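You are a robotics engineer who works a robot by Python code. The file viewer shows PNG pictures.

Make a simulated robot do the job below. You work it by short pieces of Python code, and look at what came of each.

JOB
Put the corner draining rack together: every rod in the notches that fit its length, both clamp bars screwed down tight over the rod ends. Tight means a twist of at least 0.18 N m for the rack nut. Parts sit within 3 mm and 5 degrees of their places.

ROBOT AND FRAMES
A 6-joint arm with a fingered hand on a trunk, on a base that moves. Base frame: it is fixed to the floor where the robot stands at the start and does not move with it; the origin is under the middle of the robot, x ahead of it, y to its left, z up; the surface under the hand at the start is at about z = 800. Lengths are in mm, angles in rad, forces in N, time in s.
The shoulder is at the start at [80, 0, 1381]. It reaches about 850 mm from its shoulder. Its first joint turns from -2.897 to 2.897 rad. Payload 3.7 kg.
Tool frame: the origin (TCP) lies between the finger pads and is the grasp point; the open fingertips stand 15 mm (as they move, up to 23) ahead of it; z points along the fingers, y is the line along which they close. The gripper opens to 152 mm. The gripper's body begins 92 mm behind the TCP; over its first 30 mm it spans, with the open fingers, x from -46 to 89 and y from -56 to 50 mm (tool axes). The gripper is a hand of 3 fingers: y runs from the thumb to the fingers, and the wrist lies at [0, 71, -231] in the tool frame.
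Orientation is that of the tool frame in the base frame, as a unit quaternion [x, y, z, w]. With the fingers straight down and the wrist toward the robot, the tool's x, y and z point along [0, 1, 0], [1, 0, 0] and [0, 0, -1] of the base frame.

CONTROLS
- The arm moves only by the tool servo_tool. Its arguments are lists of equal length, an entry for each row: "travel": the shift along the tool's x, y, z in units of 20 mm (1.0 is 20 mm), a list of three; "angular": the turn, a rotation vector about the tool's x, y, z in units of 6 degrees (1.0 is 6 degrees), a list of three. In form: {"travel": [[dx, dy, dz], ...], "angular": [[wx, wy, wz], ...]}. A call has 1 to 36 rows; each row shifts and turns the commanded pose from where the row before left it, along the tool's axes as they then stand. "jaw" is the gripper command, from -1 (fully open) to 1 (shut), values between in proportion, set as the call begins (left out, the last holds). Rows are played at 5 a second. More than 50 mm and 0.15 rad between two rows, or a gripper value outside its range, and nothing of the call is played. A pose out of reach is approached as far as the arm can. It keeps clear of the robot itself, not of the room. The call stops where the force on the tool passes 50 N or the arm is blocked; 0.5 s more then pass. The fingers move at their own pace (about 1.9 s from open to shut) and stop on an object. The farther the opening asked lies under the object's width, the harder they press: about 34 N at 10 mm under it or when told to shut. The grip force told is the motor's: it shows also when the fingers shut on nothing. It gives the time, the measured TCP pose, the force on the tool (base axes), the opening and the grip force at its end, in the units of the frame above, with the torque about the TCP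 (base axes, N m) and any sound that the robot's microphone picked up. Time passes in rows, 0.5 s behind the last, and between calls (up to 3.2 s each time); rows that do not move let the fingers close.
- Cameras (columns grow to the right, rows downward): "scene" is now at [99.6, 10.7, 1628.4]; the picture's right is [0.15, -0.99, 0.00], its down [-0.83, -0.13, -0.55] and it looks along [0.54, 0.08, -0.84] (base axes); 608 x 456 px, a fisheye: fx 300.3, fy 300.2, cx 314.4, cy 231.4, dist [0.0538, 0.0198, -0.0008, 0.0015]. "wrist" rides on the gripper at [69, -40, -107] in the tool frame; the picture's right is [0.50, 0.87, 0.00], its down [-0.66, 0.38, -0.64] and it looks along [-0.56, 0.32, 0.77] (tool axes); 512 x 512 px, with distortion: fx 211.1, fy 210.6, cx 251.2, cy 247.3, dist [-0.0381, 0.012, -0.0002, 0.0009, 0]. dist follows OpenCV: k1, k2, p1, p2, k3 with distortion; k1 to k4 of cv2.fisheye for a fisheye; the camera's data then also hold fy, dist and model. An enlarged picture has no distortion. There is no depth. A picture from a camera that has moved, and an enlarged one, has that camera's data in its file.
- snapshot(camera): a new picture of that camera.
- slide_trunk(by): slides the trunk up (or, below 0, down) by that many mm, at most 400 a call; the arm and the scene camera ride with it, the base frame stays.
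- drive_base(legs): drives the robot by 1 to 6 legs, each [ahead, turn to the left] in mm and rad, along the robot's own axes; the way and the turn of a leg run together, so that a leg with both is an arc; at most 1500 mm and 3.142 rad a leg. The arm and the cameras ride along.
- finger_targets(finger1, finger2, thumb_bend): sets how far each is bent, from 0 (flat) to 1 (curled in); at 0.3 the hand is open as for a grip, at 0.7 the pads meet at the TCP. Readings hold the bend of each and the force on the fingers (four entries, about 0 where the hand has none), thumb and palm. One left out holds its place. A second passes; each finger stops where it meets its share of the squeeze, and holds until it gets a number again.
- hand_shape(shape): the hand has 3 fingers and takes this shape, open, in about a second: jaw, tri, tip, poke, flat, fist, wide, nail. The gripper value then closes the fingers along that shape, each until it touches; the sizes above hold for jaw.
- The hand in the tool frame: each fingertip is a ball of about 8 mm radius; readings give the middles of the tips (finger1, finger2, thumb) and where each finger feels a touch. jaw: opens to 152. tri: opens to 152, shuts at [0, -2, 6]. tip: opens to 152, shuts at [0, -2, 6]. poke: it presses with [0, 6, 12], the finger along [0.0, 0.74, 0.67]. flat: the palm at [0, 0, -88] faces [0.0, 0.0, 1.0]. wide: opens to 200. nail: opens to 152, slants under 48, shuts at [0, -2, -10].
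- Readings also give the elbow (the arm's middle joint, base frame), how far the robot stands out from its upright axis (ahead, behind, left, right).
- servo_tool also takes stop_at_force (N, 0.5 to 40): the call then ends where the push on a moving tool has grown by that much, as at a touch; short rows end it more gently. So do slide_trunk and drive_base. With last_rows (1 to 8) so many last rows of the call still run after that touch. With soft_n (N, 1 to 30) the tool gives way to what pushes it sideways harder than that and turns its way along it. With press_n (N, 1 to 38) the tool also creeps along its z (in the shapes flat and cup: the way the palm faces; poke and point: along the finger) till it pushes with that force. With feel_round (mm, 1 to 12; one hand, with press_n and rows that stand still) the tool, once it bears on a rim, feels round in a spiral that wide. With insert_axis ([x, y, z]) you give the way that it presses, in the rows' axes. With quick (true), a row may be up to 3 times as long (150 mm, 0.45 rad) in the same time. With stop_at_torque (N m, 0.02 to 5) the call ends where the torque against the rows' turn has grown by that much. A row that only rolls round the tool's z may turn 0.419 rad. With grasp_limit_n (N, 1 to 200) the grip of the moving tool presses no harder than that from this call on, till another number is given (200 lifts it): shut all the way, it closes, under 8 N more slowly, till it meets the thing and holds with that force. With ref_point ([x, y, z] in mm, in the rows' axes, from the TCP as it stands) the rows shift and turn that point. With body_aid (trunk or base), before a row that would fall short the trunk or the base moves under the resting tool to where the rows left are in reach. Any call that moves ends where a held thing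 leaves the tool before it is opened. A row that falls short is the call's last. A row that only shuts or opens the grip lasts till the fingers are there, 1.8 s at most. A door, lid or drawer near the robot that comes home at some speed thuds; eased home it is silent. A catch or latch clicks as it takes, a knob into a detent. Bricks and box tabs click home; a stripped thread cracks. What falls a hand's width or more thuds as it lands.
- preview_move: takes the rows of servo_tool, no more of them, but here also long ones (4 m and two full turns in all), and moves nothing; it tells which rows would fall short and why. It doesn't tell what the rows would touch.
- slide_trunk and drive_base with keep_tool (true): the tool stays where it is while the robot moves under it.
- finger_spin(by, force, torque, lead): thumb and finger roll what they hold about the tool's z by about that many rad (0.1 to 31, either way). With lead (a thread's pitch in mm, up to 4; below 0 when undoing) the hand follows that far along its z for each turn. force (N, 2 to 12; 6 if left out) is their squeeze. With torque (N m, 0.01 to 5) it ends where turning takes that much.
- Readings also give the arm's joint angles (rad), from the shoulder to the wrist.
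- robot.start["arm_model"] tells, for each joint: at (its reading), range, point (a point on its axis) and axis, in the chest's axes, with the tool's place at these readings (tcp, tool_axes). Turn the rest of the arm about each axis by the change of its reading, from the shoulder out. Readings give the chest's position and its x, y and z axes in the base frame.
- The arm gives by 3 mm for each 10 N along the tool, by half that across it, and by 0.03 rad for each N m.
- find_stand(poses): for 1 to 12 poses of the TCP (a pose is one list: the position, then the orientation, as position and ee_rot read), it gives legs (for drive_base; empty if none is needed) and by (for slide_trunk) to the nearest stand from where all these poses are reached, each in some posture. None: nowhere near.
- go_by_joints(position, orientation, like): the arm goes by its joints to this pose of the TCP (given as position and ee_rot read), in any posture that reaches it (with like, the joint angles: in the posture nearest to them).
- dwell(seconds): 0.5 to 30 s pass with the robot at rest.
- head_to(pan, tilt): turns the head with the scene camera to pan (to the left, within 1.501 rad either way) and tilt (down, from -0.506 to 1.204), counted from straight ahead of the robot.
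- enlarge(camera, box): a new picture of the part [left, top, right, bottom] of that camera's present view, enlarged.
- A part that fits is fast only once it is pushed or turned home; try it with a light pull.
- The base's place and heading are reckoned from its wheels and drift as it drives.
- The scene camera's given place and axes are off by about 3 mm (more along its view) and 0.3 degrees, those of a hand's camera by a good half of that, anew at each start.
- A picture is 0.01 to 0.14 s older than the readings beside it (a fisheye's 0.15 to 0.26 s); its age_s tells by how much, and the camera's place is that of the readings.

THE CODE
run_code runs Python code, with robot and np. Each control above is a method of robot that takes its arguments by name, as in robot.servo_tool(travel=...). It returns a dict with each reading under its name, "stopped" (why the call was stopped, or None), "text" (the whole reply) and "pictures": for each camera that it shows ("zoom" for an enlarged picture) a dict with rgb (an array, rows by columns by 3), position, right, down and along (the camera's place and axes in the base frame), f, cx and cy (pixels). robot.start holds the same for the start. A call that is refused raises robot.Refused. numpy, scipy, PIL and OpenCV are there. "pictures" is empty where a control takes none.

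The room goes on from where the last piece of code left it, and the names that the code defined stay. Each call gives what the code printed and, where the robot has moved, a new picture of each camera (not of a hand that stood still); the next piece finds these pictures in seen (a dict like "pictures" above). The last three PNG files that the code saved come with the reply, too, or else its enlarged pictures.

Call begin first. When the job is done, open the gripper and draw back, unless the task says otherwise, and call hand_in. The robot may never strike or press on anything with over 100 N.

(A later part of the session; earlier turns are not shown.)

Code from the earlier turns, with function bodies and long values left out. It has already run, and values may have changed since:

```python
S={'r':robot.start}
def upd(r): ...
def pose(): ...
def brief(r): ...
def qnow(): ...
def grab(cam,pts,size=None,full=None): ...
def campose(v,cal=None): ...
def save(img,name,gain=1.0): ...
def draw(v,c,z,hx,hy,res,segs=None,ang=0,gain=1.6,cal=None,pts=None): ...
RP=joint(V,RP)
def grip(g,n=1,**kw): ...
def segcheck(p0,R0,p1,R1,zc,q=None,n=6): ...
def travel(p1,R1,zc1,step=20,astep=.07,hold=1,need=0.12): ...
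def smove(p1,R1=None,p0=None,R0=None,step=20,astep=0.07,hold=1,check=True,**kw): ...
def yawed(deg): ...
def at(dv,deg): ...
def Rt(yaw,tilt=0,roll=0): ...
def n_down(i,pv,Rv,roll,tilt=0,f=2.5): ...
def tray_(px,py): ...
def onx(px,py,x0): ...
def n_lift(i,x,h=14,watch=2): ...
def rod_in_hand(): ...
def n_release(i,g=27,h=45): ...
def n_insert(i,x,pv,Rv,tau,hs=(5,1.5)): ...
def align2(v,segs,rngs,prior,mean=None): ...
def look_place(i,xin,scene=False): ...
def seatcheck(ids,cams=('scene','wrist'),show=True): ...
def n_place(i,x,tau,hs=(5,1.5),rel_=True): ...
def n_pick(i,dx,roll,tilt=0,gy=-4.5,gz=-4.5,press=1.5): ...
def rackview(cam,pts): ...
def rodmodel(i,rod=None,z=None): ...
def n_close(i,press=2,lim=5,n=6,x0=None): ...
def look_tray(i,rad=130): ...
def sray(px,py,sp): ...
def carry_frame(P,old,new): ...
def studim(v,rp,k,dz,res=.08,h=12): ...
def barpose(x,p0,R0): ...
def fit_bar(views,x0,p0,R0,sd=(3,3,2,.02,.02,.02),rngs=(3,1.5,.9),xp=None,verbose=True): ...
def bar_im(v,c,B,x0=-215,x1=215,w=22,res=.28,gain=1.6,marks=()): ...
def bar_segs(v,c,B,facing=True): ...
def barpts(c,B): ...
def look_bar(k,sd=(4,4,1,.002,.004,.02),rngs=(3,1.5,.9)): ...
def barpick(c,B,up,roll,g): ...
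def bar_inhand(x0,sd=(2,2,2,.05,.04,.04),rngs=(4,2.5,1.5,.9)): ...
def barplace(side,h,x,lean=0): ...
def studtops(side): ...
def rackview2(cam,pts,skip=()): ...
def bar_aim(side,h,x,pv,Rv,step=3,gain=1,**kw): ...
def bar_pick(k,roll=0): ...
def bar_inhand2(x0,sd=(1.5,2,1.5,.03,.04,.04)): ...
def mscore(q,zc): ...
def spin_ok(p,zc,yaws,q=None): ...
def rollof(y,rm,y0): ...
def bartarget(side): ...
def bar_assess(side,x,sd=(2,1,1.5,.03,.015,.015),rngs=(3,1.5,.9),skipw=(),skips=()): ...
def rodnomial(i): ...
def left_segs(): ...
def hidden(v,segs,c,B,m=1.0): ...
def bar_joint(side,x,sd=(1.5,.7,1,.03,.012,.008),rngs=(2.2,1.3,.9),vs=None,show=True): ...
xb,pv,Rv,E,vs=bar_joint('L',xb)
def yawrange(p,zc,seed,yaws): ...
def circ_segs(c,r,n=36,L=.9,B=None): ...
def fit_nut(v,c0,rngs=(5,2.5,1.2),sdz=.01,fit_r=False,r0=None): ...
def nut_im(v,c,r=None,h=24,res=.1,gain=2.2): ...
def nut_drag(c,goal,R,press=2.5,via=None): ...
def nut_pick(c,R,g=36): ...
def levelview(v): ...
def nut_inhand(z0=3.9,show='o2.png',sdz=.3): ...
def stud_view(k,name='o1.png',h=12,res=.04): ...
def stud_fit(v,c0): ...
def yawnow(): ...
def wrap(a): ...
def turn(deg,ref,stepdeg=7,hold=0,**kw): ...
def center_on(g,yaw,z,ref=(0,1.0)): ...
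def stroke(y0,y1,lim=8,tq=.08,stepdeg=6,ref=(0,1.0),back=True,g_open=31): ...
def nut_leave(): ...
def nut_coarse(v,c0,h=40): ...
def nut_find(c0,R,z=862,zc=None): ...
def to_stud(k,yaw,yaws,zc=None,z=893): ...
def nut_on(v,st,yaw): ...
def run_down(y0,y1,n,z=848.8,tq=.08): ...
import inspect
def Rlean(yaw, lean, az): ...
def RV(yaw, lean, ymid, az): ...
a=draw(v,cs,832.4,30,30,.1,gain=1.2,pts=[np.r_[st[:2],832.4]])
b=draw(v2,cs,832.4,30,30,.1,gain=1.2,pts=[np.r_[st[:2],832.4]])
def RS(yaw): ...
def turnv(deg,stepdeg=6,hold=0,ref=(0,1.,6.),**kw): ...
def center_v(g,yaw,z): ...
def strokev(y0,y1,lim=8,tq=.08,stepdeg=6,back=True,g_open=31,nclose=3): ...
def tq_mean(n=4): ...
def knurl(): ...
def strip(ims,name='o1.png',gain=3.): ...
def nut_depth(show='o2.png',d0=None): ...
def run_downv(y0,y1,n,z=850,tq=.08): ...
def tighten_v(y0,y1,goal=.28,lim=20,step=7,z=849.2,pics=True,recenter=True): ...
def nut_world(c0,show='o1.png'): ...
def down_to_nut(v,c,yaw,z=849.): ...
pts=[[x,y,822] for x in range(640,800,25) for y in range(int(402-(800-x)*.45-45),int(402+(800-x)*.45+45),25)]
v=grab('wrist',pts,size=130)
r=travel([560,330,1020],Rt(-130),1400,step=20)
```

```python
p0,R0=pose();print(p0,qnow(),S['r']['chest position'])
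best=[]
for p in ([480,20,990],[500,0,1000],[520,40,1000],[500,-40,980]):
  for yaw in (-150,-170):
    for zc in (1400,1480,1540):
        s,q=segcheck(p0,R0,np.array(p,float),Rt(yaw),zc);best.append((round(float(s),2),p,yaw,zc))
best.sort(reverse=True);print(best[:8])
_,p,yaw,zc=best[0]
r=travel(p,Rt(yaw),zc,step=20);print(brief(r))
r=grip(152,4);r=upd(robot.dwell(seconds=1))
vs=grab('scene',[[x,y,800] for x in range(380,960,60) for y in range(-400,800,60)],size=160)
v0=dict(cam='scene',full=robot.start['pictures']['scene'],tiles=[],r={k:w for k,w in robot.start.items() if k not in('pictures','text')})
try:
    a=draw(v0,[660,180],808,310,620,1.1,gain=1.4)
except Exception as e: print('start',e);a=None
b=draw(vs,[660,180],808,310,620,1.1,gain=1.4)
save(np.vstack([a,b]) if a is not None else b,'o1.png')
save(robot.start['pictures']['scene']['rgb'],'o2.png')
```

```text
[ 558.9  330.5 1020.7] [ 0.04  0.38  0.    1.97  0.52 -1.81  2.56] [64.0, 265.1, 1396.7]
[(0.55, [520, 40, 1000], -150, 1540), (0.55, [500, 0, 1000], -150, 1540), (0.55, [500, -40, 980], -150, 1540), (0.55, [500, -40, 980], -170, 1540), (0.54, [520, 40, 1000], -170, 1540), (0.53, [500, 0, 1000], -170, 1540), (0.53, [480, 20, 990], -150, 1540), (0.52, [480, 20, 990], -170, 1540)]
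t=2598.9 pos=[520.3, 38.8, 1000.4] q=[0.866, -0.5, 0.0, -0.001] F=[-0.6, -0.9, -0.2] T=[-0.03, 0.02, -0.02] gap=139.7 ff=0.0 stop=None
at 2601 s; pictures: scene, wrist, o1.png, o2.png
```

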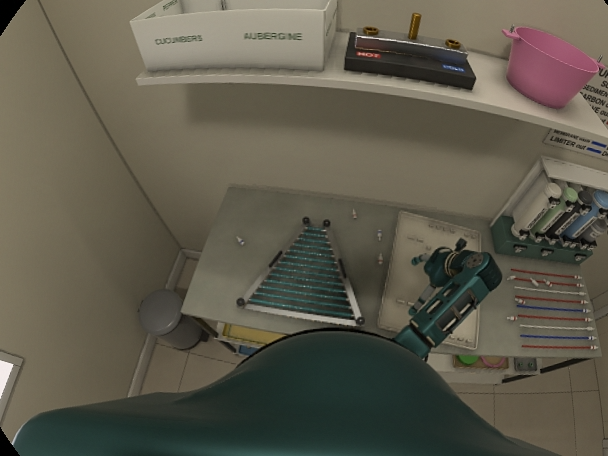

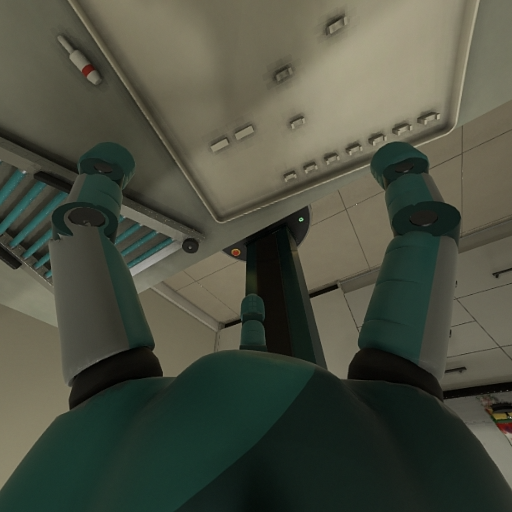

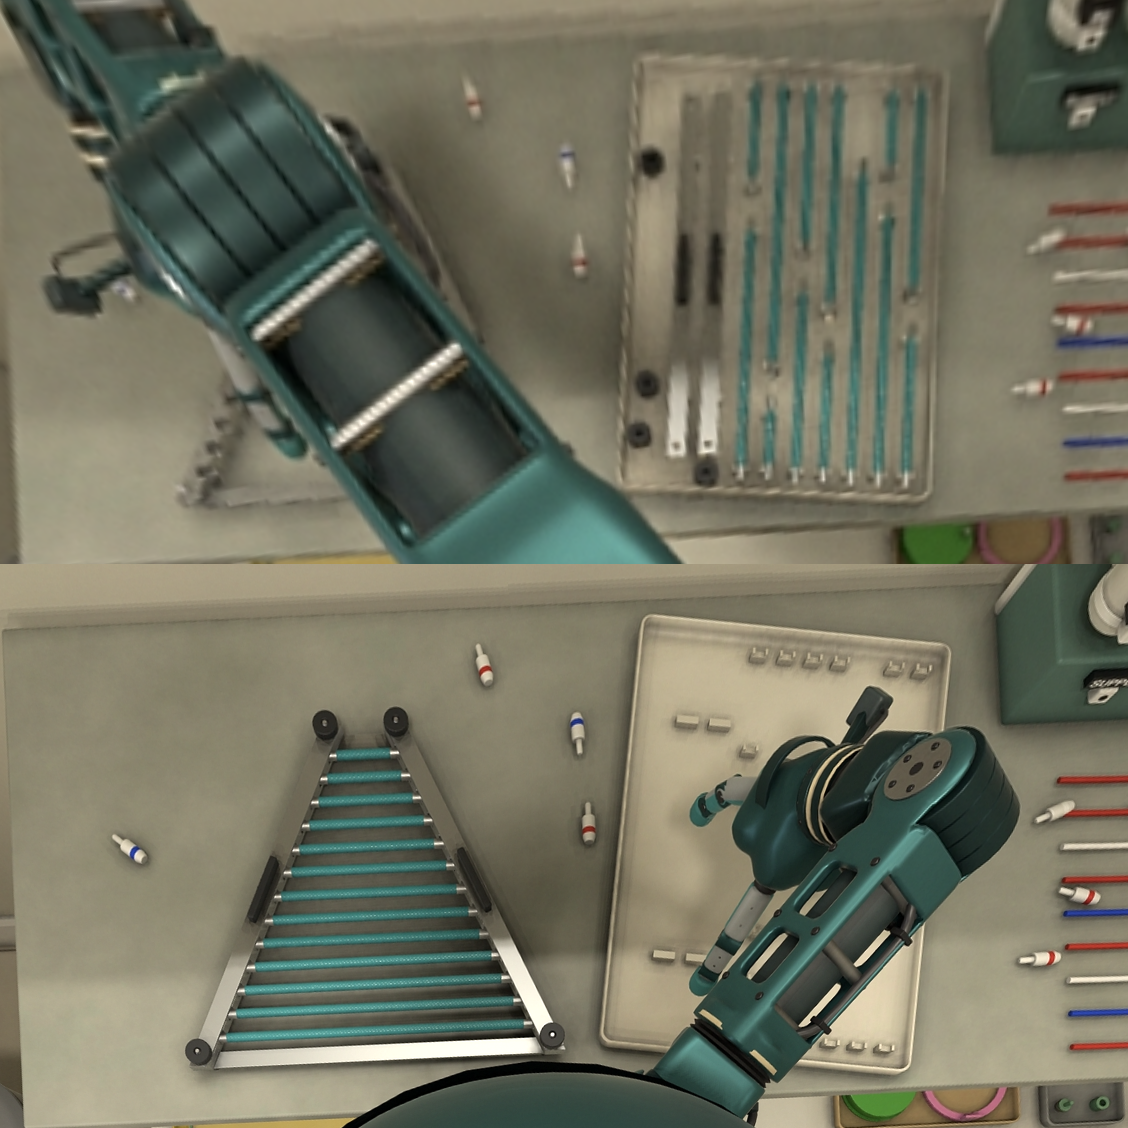

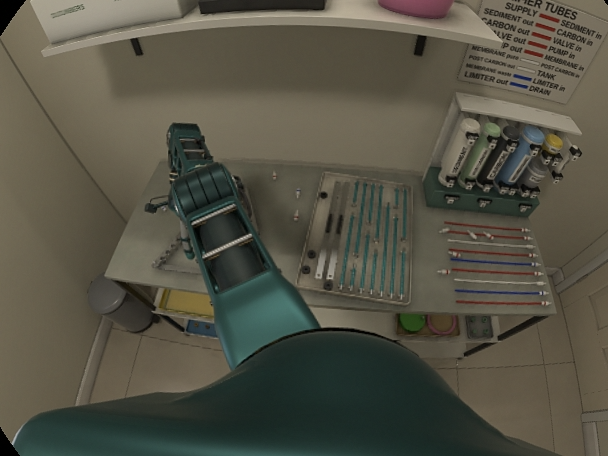

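Request:
hand_in()

```text
Handed in.
```

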